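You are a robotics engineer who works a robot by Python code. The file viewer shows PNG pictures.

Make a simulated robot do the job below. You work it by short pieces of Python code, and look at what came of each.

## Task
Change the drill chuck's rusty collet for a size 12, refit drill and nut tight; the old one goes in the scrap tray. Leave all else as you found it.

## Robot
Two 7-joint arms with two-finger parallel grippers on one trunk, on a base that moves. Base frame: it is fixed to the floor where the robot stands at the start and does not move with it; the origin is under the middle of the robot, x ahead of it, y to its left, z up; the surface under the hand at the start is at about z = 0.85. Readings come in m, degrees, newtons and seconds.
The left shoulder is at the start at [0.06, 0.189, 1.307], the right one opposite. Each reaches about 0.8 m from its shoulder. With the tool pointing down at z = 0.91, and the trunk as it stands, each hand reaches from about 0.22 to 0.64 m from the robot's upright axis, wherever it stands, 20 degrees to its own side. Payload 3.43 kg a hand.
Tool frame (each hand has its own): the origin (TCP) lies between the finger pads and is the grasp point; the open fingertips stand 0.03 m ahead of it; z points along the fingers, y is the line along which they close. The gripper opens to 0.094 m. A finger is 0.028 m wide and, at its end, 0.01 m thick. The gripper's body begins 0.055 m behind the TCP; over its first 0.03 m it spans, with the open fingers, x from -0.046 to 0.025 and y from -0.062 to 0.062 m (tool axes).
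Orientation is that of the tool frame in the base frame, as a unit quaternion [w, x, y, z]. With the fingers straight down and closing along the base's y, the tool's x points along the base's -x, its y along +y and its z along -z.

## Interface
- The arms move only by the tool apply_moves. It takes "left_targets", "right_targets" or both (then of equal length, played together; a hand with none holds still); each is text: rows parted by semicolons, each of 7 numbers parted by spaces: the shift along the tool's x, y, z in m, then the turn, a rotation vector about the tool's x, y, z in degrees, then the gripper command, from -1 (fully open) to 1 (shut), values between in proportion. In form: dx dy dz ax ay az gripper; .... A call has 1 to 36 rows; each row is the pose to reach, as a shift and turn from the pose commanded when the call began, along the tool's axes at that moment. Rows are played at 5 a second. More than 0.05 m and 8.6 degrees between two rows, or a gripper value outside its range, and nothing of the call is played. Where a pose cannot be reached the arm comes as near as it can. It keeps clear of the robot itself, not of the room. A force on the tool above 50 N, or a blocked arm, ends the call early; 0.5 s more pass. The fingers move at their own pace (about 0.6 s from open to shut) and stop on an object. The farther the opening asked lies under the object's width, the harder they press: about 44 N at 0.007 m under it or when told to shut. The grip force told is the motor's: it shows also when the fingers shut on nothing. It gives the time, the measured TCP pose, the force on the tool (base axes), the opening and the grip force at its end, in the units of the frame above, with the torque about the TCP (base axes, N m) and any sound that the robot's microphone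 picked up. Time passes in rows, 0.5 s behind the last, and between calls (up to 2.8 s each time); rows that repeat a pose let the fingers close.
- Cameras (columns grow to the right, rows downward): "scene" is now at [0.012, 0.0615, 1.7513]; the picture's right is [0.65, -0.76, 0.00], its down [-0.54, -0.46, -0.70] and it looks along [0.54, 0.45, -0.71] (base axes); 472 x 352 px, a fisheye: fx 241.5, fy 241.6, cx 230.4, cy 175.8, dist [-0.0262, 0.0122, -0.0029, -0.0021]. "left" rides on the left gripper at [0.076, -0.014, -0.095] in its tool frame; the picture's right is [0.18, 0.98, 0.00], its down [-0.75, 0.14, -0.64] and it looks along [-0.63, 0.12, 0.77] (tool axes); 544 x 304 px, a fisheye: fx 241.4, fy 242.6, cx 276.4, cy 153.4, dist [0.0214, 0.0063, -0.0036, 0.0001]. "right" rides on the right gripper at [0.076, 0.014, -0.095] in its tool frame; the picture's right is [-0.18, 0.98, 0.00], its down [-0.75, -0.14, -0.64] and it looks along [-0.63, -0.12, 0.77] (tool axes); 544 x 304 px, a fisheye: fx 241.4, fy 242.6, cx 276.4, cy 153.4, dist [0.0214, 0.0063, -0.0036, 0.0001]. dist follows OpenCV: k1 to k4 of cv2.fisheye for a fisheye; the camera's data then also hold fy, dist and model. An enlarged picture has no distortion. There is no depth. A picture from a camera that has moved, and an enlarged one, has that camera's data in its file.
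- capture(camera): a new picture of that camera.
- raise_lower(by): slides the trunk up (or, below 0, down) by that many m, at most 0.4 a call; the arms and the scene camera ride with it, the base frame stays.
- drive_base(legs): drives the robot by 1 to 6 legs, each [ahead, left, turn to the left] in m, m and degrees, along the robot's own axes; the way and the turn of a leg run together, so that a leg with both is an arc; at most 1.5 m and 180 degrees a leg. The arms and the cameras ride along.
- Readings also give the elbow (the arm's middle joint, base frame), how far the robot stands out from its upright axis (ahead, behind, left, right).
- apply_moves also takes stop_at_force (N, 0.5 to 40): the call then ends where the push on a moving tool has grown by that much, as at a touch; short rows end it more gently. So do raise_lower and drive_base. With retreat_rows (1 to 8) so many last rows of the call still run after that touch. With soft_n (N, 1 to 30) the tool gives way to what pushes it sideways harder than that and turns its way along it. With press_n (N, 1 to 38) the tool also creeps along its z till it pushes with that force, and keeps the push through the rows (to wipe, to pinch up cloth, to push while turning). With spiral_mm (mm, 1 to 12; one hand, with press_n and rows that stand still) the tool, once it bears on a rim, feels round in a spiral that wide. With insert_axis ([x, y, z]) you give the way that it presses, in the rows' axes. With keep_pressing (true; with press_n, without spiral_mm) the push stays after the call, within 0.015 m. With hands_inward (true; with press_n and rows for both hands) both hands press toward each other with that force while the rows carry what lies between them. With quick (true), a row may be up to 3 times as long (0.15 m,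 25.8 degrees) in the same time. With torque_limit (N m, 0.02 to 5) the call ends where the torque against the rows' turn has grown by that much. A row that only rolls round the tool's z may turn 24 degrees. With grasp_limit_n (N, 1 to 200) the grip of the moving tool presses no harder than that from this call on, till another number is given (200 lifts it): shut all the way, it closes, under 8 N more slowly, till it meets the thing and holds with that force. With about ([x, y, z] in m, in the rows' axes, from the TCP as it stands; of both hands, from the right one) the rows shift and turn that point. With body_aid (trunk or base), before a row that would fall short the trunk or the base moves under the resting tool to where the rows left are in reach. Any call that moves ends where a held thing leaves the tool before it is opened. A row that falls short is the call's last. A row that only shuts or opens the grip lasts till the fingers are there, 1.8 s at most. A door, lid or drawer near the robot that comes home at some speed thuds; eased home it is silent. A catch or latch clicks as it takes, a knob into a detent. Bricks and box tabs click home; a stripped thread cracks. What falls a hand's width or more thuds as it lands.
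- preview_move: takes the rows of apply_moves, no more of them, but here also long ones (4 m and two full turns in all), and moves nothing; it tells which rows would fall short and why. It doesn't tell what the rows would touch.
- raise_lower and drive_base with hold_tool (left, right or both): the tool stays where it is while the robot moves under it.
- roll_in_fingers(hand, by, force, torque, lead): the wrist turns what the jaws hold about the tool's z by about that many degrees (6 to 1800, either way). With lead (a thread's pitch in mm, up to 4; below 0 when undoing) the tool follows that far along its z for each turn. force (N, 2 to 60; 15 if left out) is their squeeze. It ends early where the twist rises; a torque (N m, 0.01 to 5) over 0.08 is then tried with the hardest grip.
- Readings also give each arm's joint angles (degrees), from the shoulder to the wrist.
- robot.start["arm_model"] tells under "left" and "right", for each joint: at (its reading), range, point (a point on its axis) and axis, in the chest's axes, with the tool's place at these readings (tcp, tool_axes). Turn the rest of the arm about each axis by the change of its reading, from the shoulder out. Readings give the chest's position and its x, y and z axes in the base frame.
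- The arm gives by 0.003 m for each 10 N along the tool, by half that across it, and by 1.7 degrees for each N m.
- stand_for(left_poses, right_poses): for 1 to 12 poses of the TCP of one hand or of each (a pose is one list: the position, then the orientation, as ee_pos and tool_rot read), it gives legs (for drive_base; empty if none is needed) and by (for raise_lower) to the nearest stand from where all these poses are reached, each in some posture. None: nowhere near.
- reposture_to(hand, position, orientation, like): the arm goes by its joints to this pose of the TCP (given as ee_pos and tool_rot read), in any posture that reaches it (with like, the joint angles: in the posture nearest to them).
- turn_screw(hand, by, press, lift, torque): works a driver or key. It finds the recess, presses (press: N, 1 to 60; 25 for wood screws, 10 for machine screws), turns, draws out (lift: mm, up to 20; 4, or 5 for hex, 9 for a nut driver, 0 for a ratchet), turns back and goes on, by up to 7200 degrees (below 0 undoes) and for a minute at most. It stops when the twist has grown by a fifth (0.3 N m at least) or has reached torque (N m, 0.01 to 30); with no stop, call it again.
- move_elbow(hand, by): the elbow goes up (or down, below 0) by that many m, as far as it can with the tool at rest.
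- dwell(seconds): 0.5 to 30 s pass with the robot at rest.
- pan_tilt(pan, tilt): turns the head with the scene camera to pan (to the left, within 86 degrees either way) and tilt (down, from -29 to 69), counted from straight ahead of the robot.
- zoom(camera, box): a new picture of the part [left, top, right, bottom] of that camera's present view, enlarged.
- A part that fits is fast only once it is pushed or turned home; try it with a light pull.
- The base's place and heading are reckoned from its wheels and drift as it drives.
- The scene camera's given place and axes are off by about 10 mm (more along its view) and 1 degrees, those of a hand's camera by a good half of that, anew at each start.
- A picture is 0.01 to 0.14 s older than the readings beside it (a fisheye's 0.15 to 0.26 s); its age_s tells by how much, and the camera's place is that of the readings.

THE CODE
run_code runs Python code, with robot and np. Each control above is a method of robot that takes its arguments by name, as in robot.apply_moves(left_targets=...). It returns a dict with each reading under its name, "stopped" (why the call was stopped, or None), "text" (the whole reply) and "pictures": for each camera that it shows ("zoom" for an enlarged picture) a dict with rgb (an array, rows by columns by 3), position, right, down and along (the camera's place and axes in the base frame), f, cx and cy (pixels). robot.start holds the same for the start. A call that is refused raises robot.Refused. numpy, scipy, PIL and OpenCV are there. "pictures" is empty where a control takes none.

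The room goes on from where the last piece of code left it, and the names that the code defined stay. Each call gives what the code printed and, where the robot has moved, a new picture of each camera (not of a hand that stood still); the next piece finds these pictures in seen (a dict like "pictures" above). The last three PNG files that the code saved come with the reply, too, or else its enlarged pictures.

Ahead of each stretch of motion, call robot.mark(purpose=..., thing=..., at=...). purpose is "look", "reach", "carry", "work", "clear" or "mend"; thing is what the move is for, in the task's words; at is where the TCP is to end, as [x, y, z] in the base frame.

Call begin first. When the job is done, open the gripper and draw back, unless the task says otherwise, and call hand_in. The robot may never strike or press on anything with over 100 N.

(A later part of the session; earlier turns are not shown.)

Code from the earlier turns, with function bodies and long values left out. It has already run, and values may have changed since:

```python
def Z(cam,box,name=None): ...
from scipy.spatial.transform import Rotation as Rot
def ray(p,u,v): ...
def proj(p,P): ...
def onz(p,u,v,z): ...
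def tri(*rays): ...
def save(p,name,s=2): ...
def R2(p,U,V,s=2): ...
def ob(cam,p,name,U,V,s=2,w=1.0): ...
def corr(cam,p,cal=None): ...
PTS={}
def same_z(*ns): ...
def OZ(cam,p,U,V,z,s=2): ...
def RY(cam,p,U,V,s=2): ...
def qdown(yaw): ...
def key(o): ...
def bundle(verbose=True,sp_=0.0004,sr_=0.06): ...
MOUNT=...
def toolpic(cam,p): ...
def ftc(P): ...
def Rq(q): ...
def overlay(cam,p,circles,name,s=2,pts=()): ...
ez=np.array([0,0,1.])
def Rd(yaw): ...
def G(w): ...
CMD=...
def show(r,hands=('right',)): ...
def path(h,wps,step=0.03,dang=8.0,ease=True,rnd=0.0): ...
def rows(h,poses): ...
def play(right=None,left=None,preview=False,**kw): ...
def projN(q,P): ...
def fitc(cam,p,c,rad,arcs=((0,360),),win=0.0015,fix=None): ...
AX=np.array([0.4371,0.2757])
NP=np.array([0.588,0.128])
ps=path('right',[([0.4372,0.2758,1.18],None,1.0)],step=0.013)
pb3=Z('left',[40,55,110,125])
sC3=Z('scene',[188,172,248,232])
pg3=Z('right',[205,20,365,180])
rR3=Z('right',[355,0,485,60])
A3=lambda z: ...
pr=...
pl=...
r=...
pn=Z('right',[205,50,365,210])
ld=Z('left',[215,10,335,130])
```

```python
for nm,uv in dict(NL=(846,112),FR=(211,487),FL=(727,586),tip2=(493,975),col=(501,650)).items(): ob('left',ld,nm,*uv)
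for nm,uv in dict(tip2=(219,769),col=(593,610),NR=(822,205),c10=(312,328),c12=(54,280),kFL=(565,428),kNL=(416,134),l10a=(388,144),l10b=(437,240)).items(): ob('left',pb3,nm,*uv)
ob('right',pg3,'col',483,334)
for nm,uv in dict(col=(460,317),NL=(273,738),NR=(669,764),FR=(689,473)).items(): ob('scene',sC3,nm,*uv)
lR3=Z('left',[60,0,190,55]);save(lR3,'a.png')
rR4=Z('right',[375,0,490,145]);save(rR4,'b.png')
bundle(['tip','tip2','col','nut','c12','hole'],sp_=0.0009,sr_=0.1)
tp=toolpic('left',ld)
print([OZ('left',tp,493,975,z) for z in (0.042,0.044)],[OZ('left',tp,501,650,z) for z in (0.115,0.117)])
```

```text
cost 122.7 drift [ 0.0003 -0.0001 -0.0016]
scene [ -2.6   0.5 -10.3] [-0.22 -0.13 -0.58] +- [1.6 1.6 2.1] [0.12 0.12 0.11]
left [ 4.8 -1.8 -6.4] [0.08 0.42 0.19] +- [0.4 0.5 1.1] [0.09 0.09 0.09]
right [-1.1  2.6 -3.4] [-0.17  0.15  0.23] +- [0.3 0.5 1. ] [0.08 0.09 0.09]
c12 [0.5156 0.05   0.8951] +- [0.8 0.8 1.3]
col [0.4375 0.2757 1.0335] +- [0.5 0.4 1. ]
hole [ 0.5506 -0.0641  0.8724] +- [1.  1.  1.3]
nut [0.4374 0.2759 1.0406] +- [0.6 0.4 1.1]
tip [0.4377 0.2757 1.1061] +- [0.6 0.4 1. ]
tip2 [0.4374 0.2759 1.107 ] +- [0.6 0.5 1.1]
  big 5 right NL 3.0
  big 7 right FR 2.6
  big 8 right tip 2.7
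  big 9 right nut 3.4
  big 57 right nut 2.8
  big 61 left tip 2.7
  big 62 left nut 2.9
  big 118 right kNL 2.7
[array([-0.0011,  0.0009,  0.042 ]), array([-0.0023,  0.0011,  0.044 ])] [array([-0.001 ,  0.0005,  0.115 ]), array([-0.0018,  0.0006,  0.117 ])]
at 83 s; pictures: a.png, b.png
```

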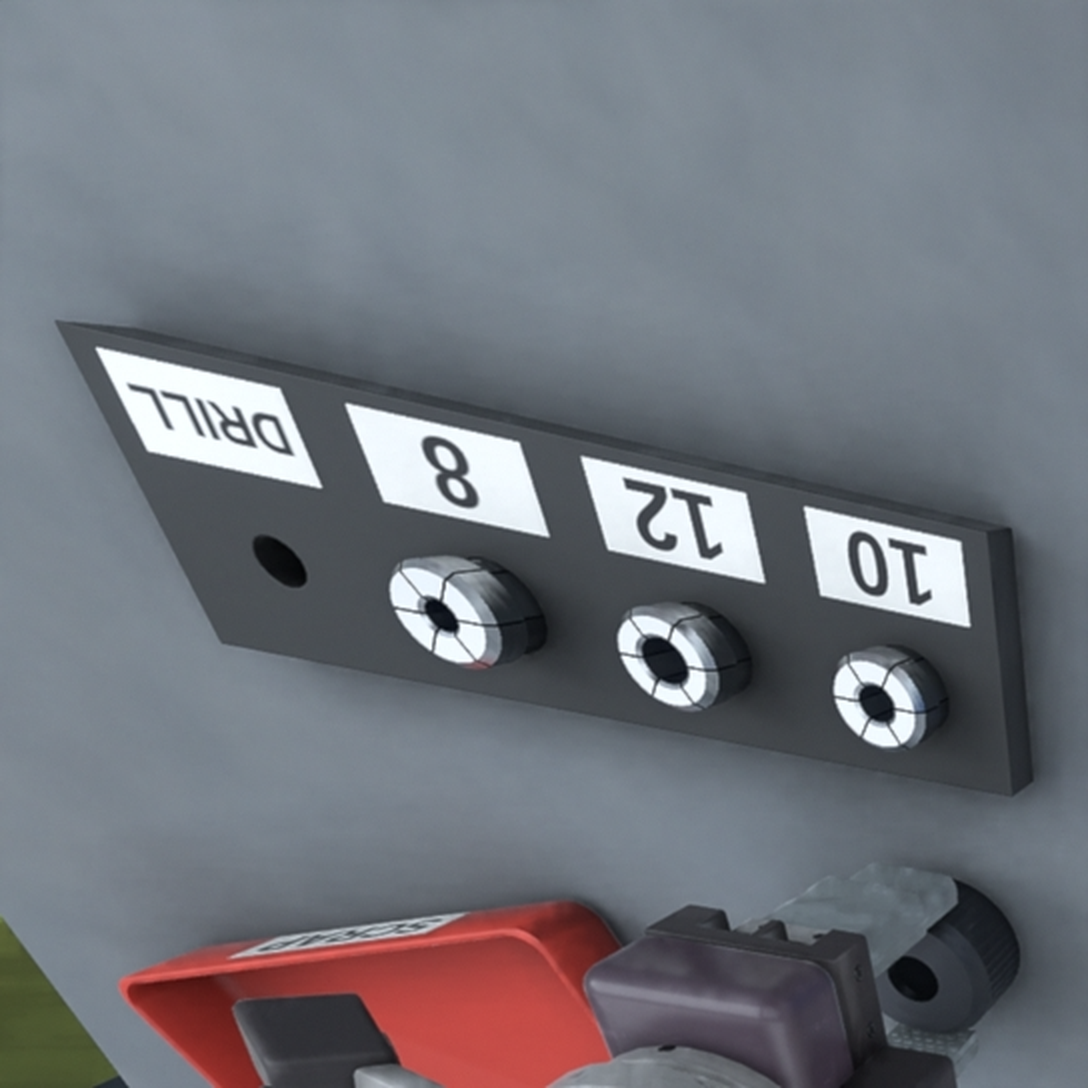

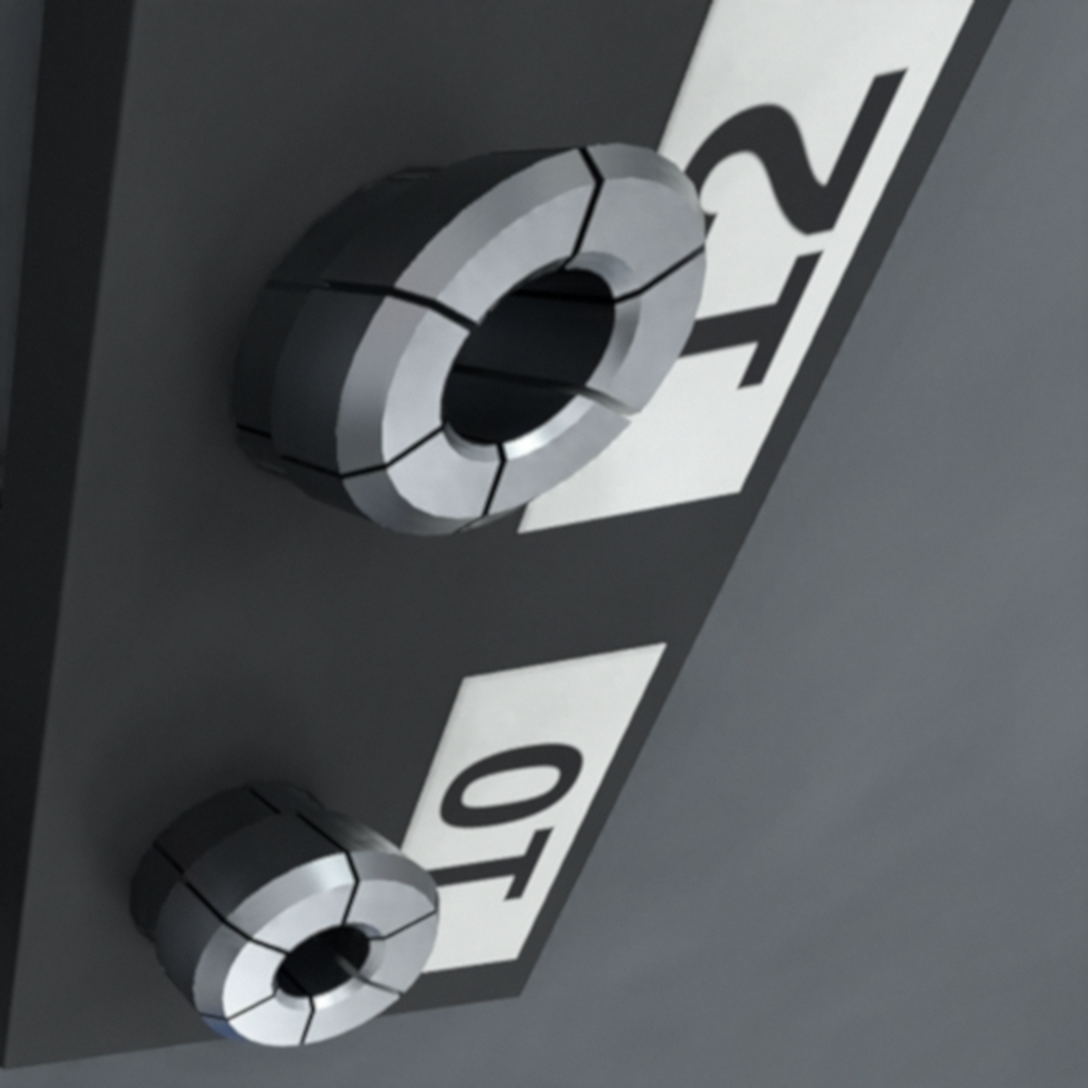

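```python
for nm,uv in dict(c10=(876,703),c12=(664,660),c8=(441,615),hole=(280,561),kFL=(1012,796),kFR=(222,644),kNR=(55,319),kNL=(987,529),l10a=(962,542),l10b=(971,627),lDa=(94,346),lDb=(150,452)).items(): ob('left',lR3,nm,*uv)
for nm,uv in dict(c10=(326,961),c12=(538,361),kFL=(5,1068),kNL=(522,995),l10a=(517,960)).items(): ob('right',rR4,nm,*uv)
bundle(['tip2','col','c12'],sp_=0.0009,sr_=0.1)
c=PTS['c12'];print('bore',fitc('right',rR4,c-.001*ez,.0062),'top',fitc('right',rR4,c,.012),'bore10',fitc('right',rR4,PTS['c10']-.001*ez,.0052))
AX=np.array([0.4374,0.2759])
CMD['left'][0]=np.array([0.4364,0.2749,1.1493])
CMD['right'][0]=np.array([0.5888,0.1270,0.9031]);CMD['right'][2]=1.0
NUTPOSE=[np.array([0.5888,0.1270,0.9023]),CMD['right'][1]]
robot.mark(purpose="reach",thing="drill",at=[*map(float,AX),1.085])
p0,R0=NUTPOSE
pr=[(p0,R0,1.0),(p0,R0,G(.064)),(p0,R0,G(.064))]
keep=CMD['right'];CMD['right']=[p0,R0,G(.064)]
pr+=path('right',[([0.5888,0.127,0.94],None,None),([0.58,0.115,1.03],Rd(107.2),G(.05))],step=0.025,rnd=0.01);CMD['right']=keep
pl=path('left',[([*AX,1.13],Rd(17.2),None),([*AX,1.085],None,G(.026))],step=0.012)
print(len(pr),len(pl))
r=play(right=pr,left=pl)
ld2=Z('left',[190,40,350,200]);save(ld2,'a.png')
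```

```text
cost 137.6 drift [ 0.0005 -0.0001 -0.0013]
scene [ -2.7   0.5 -11.2] [-0.22 -0.12 -0.58] +- [1.5 1.5 2. ] [0.12 0.12 0.11]
left [ 4.9 -1.8 -6.5] [0.09 0.42 0.18] +- [0.4 0.5 1.1] [0.09 0.09 0.09]
right [-1.3  2.5 -3.7] [-0.2   0.19  0.24] +- [0.3 0.5 0.9] [0.07 0.08 0.09]
c12 [0.5156 0.0497 0.8945] +- [0.6 0.6 1. ]
col [0.4376 0.2757 1.0332] +- [0.4 0.4 0.9]
tip2 [0.4374 0.2759 1.1068] +- [0.5 0.4 1. ]
  big 5 right NL 3.0
  big 7 right FR 2.8
  big 8 right tip 2.7
  big 9 right nut 3.4
  big 29 right kFL 2.6
  big 32 right kNL 2.9
  big 57 right nut 2.9
  big 61 left tip 2.7
  big 62 left nut 2.8
  big 118 right kNL 2.7
bore (array([0.5169, 0.0498, 0.8935]), np.float64(0.00613), np.float64(0.69)) top (array([0.5167, 0.0499, 0.8945]), np.float64(0.01138), np.float64(0.88)) bore10 (array([0.499 , 0.1067, 0.8934]), np.float64(0.00497), np.float64(0.66))
11 8
t 85.3 stopped: None chest [0.0959, 0.0916, 1.3058]
  right pos [0.5799, 0.1177, 1.0297] cmd [0.58  0.115 1.03 ] yaw 107.0 tilt [ 0.21 -0.3 ] 
    F [0.3, 0.6, 0.4] M [0.01, 0.01, 0.0] w 0.0498 gf 0.1 q [-9.9, 36.3, 33.7, 81.3, -0.8, 28.5, -79.0]
  left pos [0.438, 0.2778, 1.0847] cmd [0.4374 0.2759 1.085 ] yaw 17.4 tilt [-0.03  0.23] 
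    F [0.3, -0.6, 0.6] M [0.03, -0.01, 0.0] w 0.027 gf 0.0 q [-19.6, 30.7, 13.2, 116.1, -0.9, 19.9, 20.5]
  > left joints allow a turn about the tool's z of: [190.0, -150.0]
  > right joints allow a turn about the tool's z of: [250.0, -90.0]
at 85 s; pictures: scene, right, left, a.png
```

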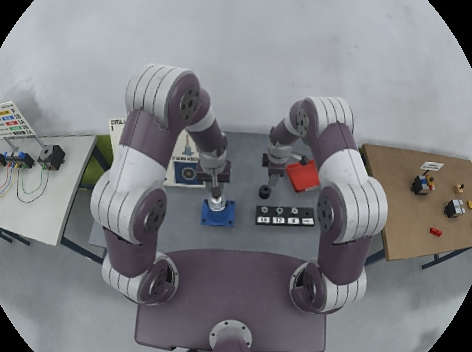

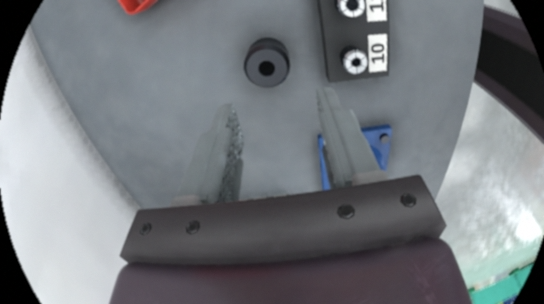

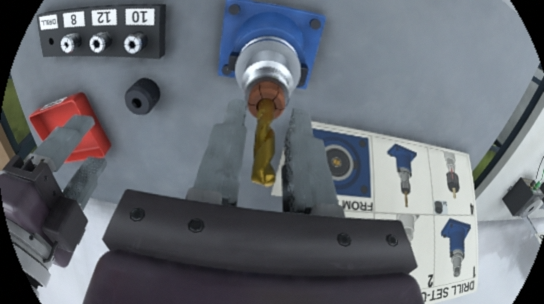

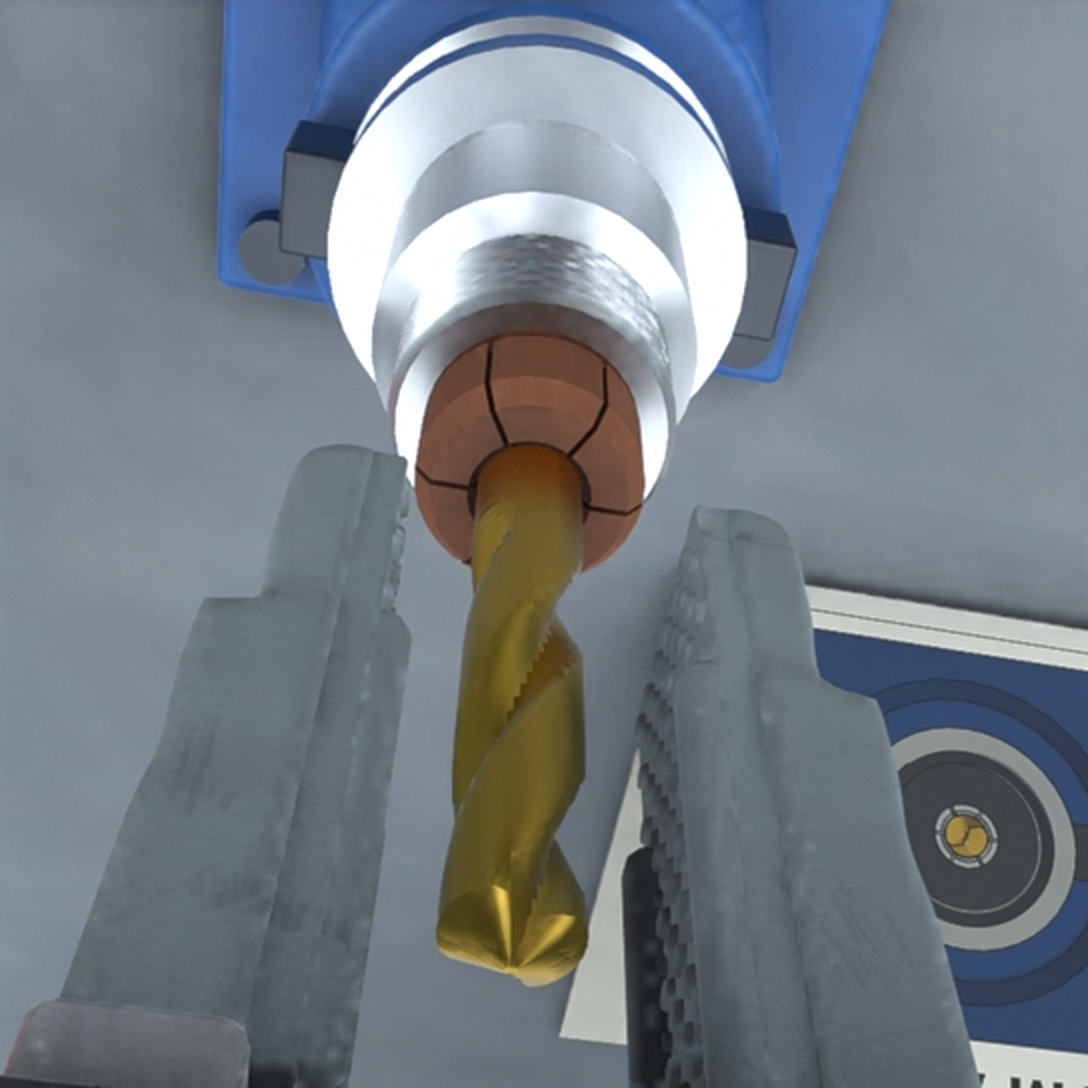

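```python
tp=toolpic('left',ld2)
print([OZ('left',tp,510,972,z) for z in (-0.023,-0.022,-0.021)],[OZ('left',tp,531,499,z) for z in (0.051,0.052)])
print(fitc('left',tp,[0,0,.0515],.007,arcs=((-110,110),)))
print(ld2['position']-Rd(17.3).apply(MOUNT['left'][0]), ld['position']-Rd(17.3).apply(MOUNT['left'][0]))
c=OZ('left',tp,531,499,.0515)
overlay('left',tp,[(c,.0114),(c+.0025*ez,.0135),(c+.014*ez,.0135),(c+.017*ez,.0175),(c+.017*ez,.0145),(c+.037*ez,.023)],'a.png')
```

```text
[array([ 0.001 , -0.0005, -0.023 ]), array([-0.0001, -0.0003, -0.022 ]), array([-0.0012, -0.0002, -0.021 ])] [array([-0.    , -0.0005,  0.051 ]), array([-0.0006, -0.0004,  0.052 ])]
(array([-0.0002, -0.0007,  0.0515]), np.float64(0.00711), np.float64(0.86))
[0.4387 0.2742 1.0827] [0.4384 0.2748 1.1486]
at 85 s; pictures: a.png
```

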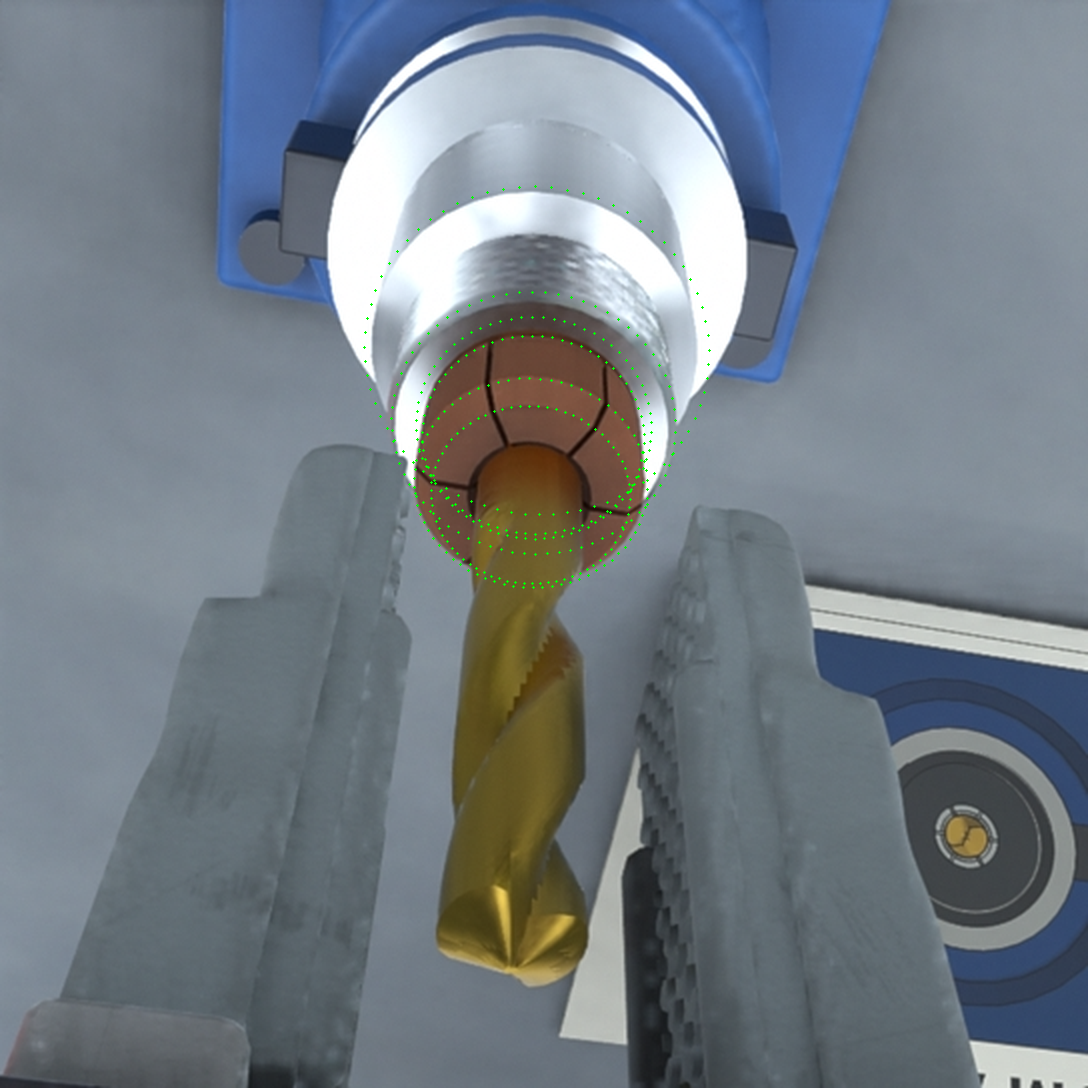

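```python
CMD['left'][0]=CMD['left'][0]+Rd(17.2).apply([0,0.0005,0])
pg=np.array([*AX,1.085])
r=play(left=[(pg,Rd(17.2),1.0)]*3,grasp_limit_n=200)
ld3=Z('left',[190,40,350,200]);save(ld3,'a.png')
robot.mark(purpose="work",thing="drill",at=[*map(float,AX),1.16])
r=play(left=path('left',[([*AX,1.105],None,None)],step=0.005,ease=False),stop_at_force=20)
ld4=Z('left',[190,40,350,200]);save(ld4,'b.png')
```

```text
t 86.6 stopped: None chest [0.0959, 0.0915, 1.3059]
  left pos [0.4382, 0.2776, 1.085] cmd [0.4374 0.2759 1.085 ] yaw 17.4 tilt [-0.02  0.11] 
    F [0.9, -1.2, 0.0] M [-0.01, -0.02, -0.01] w 0.0114 gf 43.8 q [-19.6, 30.7, 13.2, 116.0, -0.8, 20.0, 20.3]
  > left joints allow a turn about the tool's z of: [190.0, -150.0]
t 88.1 stopped: None chest [0.0958, 0.0916, 1.3059]
  left pos [0.4377, 0.2753, 1.1052] cmd [0.4374 0.2759 1.105 ] yaw 17.4 tilt [-0.03  0.23] 
    F [-0.2, 0.5, -1.4] M [0.01, 0.03, 0.0] w 0.0114 gf 44.3 q [-19.7, 28.1, 11.9, 116.7, -0.8, 23.2, 20.5]
  > left joints allow a turn about the tool's z of: [190.0, -150.0]
at 88 s; pictures: scene, left, a.png, b.png
```

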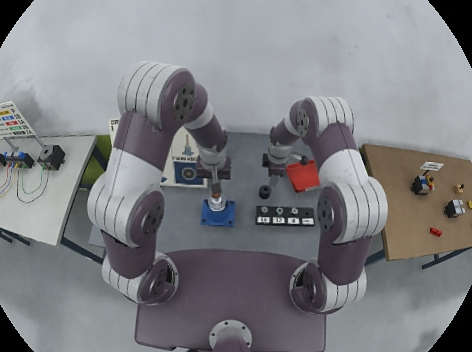

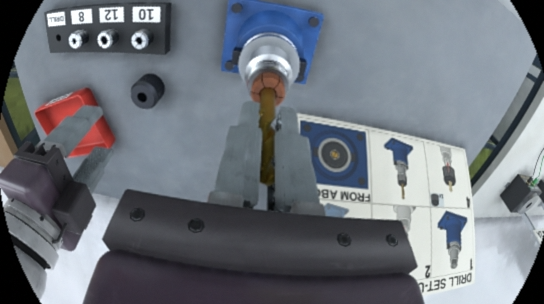

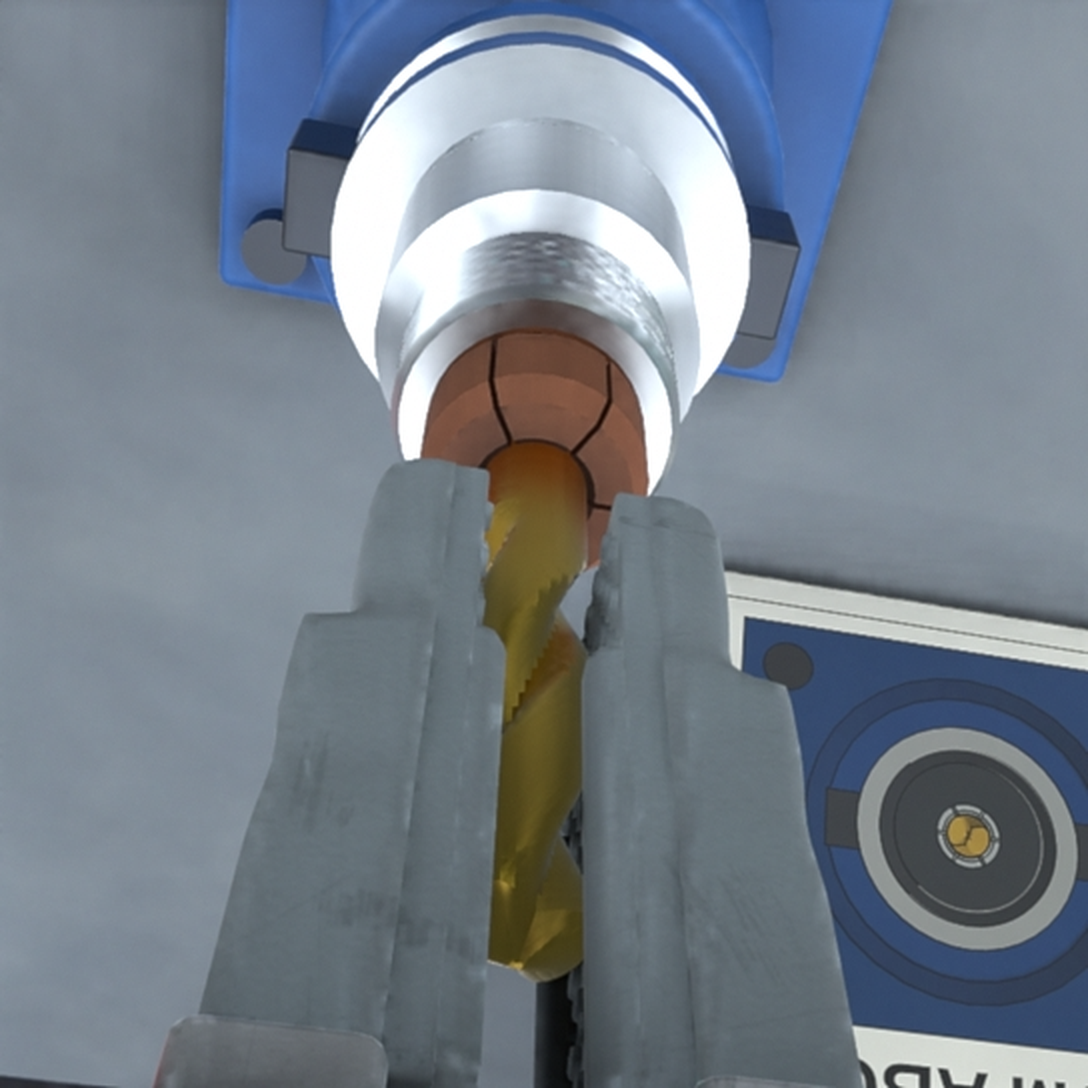

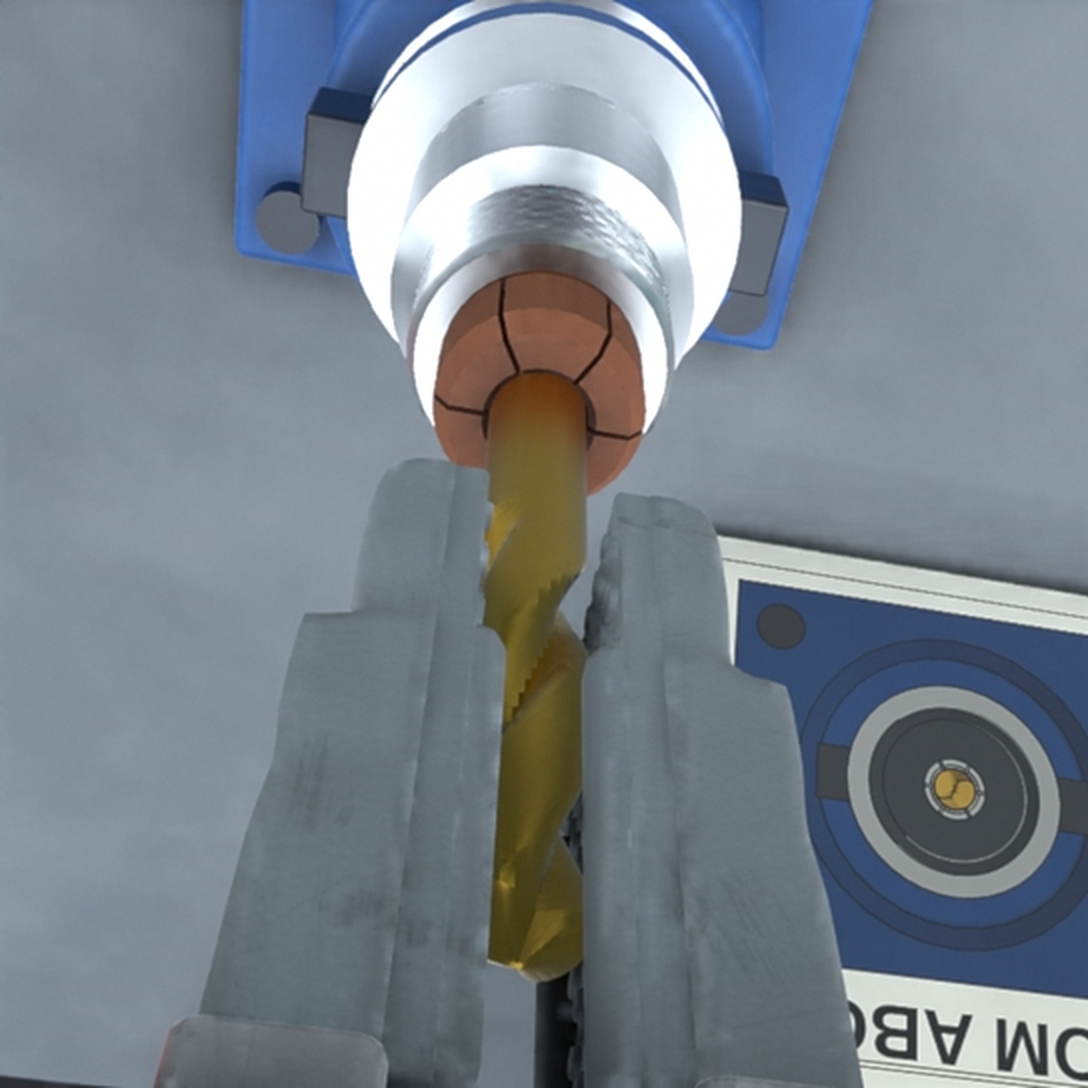

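```python
r=play(left=path('left',[([*AX,1.155],None,None)],step=0.012))
ld5=Z('left',[215,10,335,130]);save(ld5,'a.png')
sC4=Z('scene',[188,172,248,232]); save(sC4,'b.png')
```

```text
t 89.7 stopped: None chest [0.0957, 0.0916, 1.3059]
  left pos [0.4376, 0.2747, 1.1546] cmd [0.4374 0.2759 1.155 ] yaw 17.4 tilt [-0.03  0.23] 
    F [-0.7, 0.2, -1.2] M [0.0, 0.0, -0.02] w 0.0114 gf 44.1 q [-19.9, 22.0, 8.7, 117.7, -0.6, 31.5, 20.4]
  > left joints allow a turn about the tool's z of: [190.0, -150.0]
at 90 s; pictures: scene, left, a.png, b.png
```

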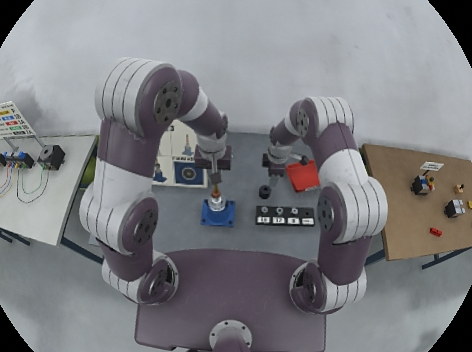

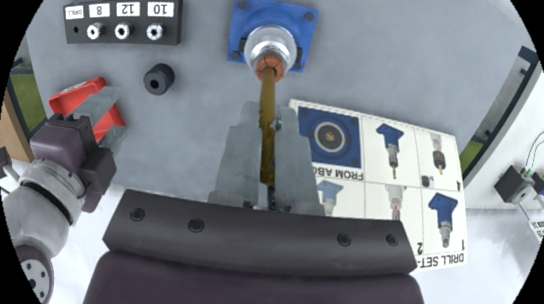

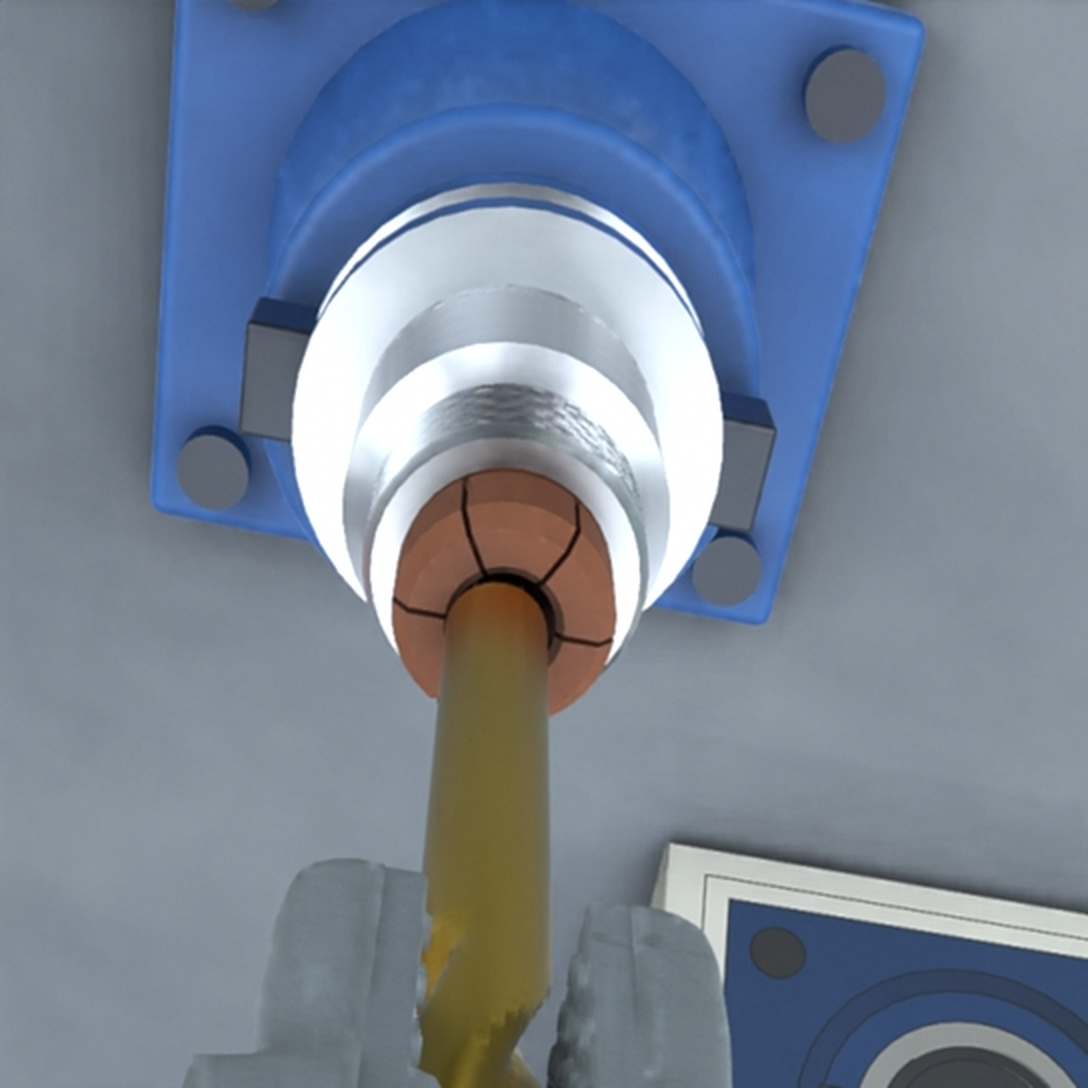

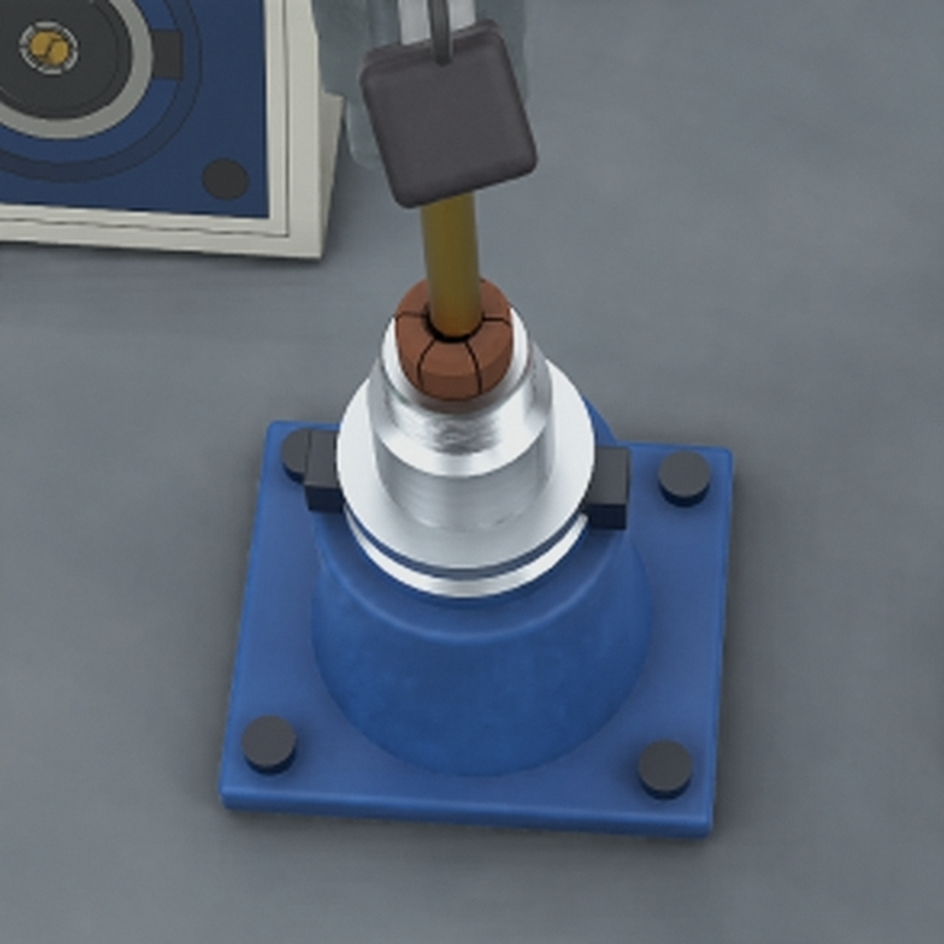

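```python
robot.mark(purpose="reach",thing="rusty collet",at=[*map(float,AX),1.0495])
CMD['right'][0]=np.array([0.580,0.116,1.03])
LP=np.array([0.35,0.49,1.17])
pl=path('left',[([*AX,1.18],None,None),(LP,None,None)],step=0.03,rnd=0.012)
pr=path('right',[([0.55,0.15,1.08],None,G(.046)),([0.45,0.262,1.10],Rd(107.2),G(.042)),([*AX,1.09],None,None),([*AX,1.072],None,None)],step=0.02,rnd=0.015)
print(len(pl),len(pr),min(np.linalg.norm(pl[min(i,len(pl)-1)][0][:2]-pr[i][0][:2]) for i in range(len(pr))),[x[0] for x in pl[:3]])
play(right=pr,left=pl,preview=True)
r=play(right=pr,left=pl)
rc=Z('right',[215,40,345,170]);save(rc,'a.png')
u,v=proj(robot.capture(camera='left')['pictures']['left'],[*AX,1.03]);LBOX=[int(u-35),int(v-35),int(u+35),int(v+35)];print(LBOX)
lc=Z('left',LBOX);save(lc,'b.png')
tp=toolpic('right',rc)
print(fitc('right',tp,[0,0,.039],.0114,win=.001),fitc('right',tp,[0,0,.040],.0062,win=.002))
```

```text
11 15 0.20618617291394584 [array([0.4374, 0.2759, 1.1648]), array([0.4348, 0.2822, 1.1786]), array([0.4247, 0.3069, 1.1786])]
15 rows every row is in reach
t 93.9 stopped: None chest [0.0934, 0.0925, 1.3066]
  right pos [0.4384, 0.2772, 1.072] cmd [0.4374 0.2759 1.072 ] yaw 107.2 tilt [ 0.3  -0.36] 
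    F [-0.6, -0.4, -0.3] M [0.0, 0.04, 0.0] w 0.0437 gf 0.0 q [-39.3, 31.1, 31.8, 83.7, -0.7, 33.4, -50.0]
  left pos [0.3507, 0.4895, 1.1699] cmd [0.35 0.49 1.17] yaw 17.4 tilt [-0.13  0.1 ] 
    F [1.0, 0.1, -1.6] M [0.02, 0.02, 0.06] w 0.0114 gf 43.5 q [20.7, 16.6, 10.0, 120.7, -0.4, 32.4, -20.3]
  > left joints allow a turn about the tool's z of: [150.0, -190.0]
  > right joints allow a turn about the tool's z of: [220.0, -120.0]
[47, 26, 117, 96]
(array([-0.0007,  0.0005,  0.039 ]), np.float64(0.01154), np.float64(0.68)) (array([-0.0006,  0.0005,  0.04  ]), np.float64(0.00611), np.float64(0.96))
at 94 s; pictures: scene, right, left, a.png, b.png
```

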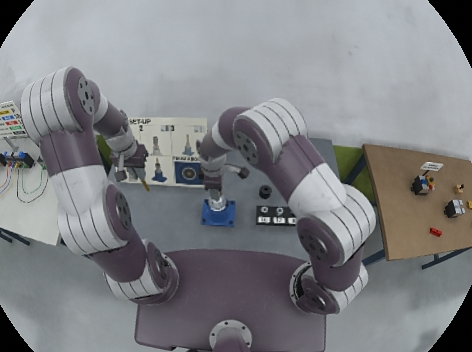

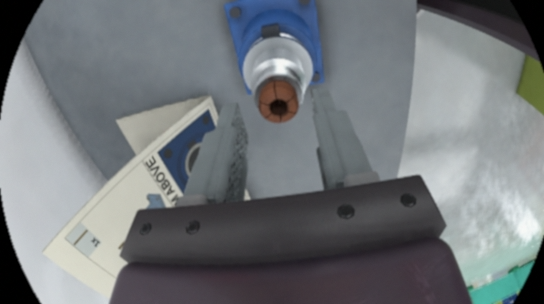

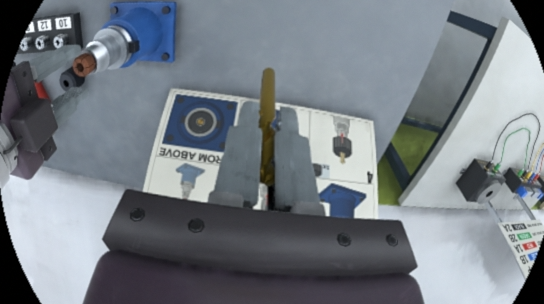

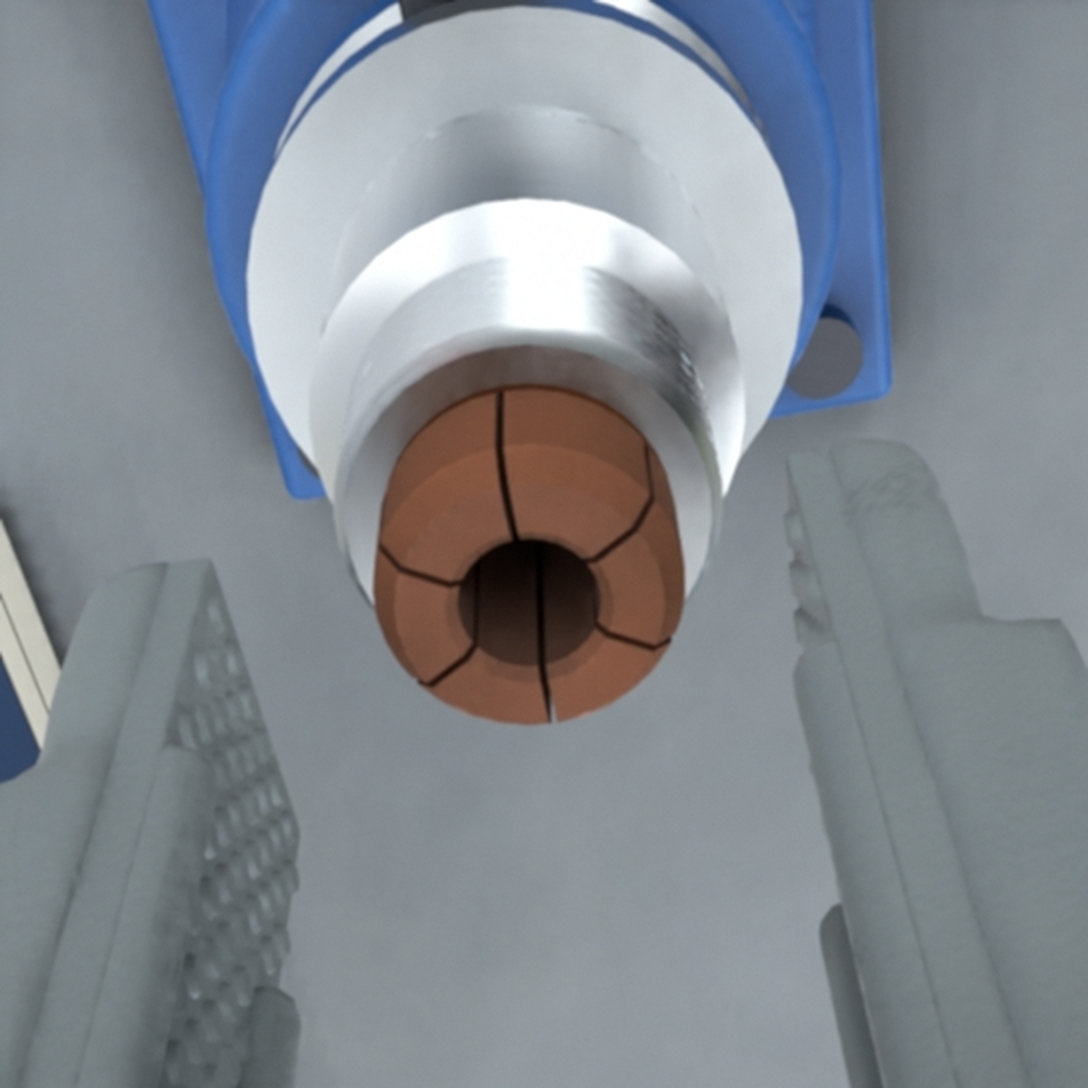

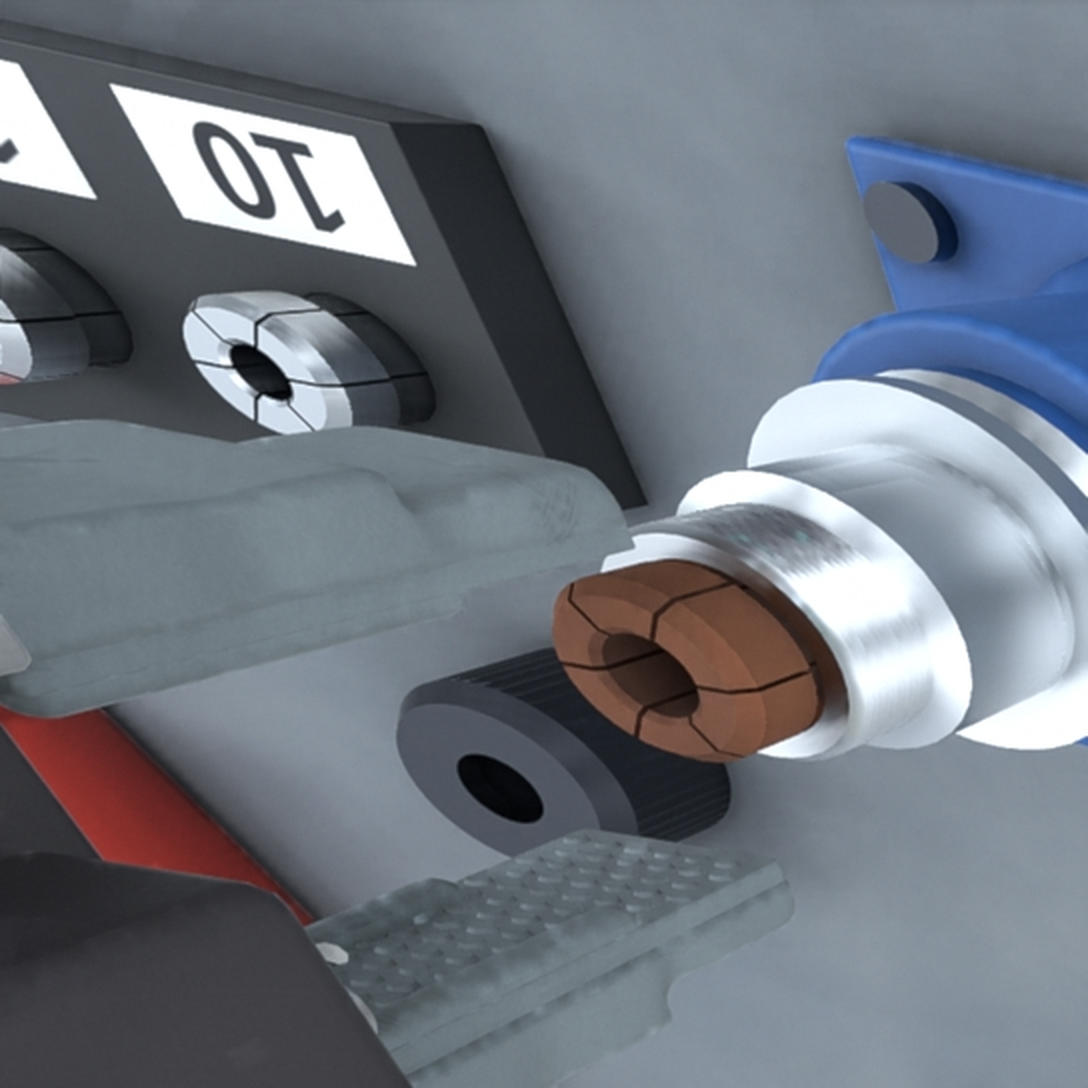

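```python
CMD['right'][0]=CMD['right'][0]-Rd(107.2).apply([-0.0004,0.0004,0])
pg=np.array([*AX,1.050])
ps=path('right',[(pg,None,G(.038))],step=0.008)+[(pg,Rd(107.2),1.0)]*2
r=play(right=ps)
rc1=Z('right',[215,40,345,170]);save(rc1,'a.png')
lc1=Z('left',LBOX)
tp=toolpic('right',rc1);print(fitc('right',tp,[0,0,.018],.0061,win=.002))
robot.mark(purpose="work",thing="rusty collet",at=[*map(float,AX),1.09])
r=play(right=path('right',[([*AX,1.09],None,None)],step=0.005,ease=False),stop_at_force=30)
rc2=Z('right',[215,40,345,170]);save(rc2,'b.png')
lc2=Z('left',LBOX);save(lc2,'c.png')
```

```text
t 95.9 stopped: None chest [0.0935, 0.0928, 1.3067]
  right pos [0.4374, 0.277, 1.0495] cmd [0.4374 0.2759 1.05  ] yaw 107.2 tilt [-0.04 -0.25] 
    F [0.4, -0.7, -0.5] M [0.0, 0.01, 0.0] w 0.0251 gf 43.8 q [-39.2, 33.9, 32.8, 82.5, -0.1, 30.9, -50.6]
  > right joints allow a turn about the tool's z of: [220.0, -120.0]
(array([-0.0002, -0.    ,  0.018 ]), np.float64(0.00615), np.float64(0.92))
t 98.1 stopped: None chest [0.0934, 0.0927, 1.3066]
  right pos [0.4378, 0.2772, 1.0903] cmd [0.4374 0.2759 1.09  ] yaw 107.0 tilt [ 0.05 -0.32] 
    F [-0.6, 0.2, -1.4] M [0.03, -0.01, 0.02] w 0.0251 gf 43.9 q [-39.3, 29.0, 30.8, 84.6, -0.3, 35.8, -50.3]
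  > right joints allow a turn about the tool's z of: [220.0, -120.0]
at 98 s; pictures: scene, right, a.png, b.png, c.png
```

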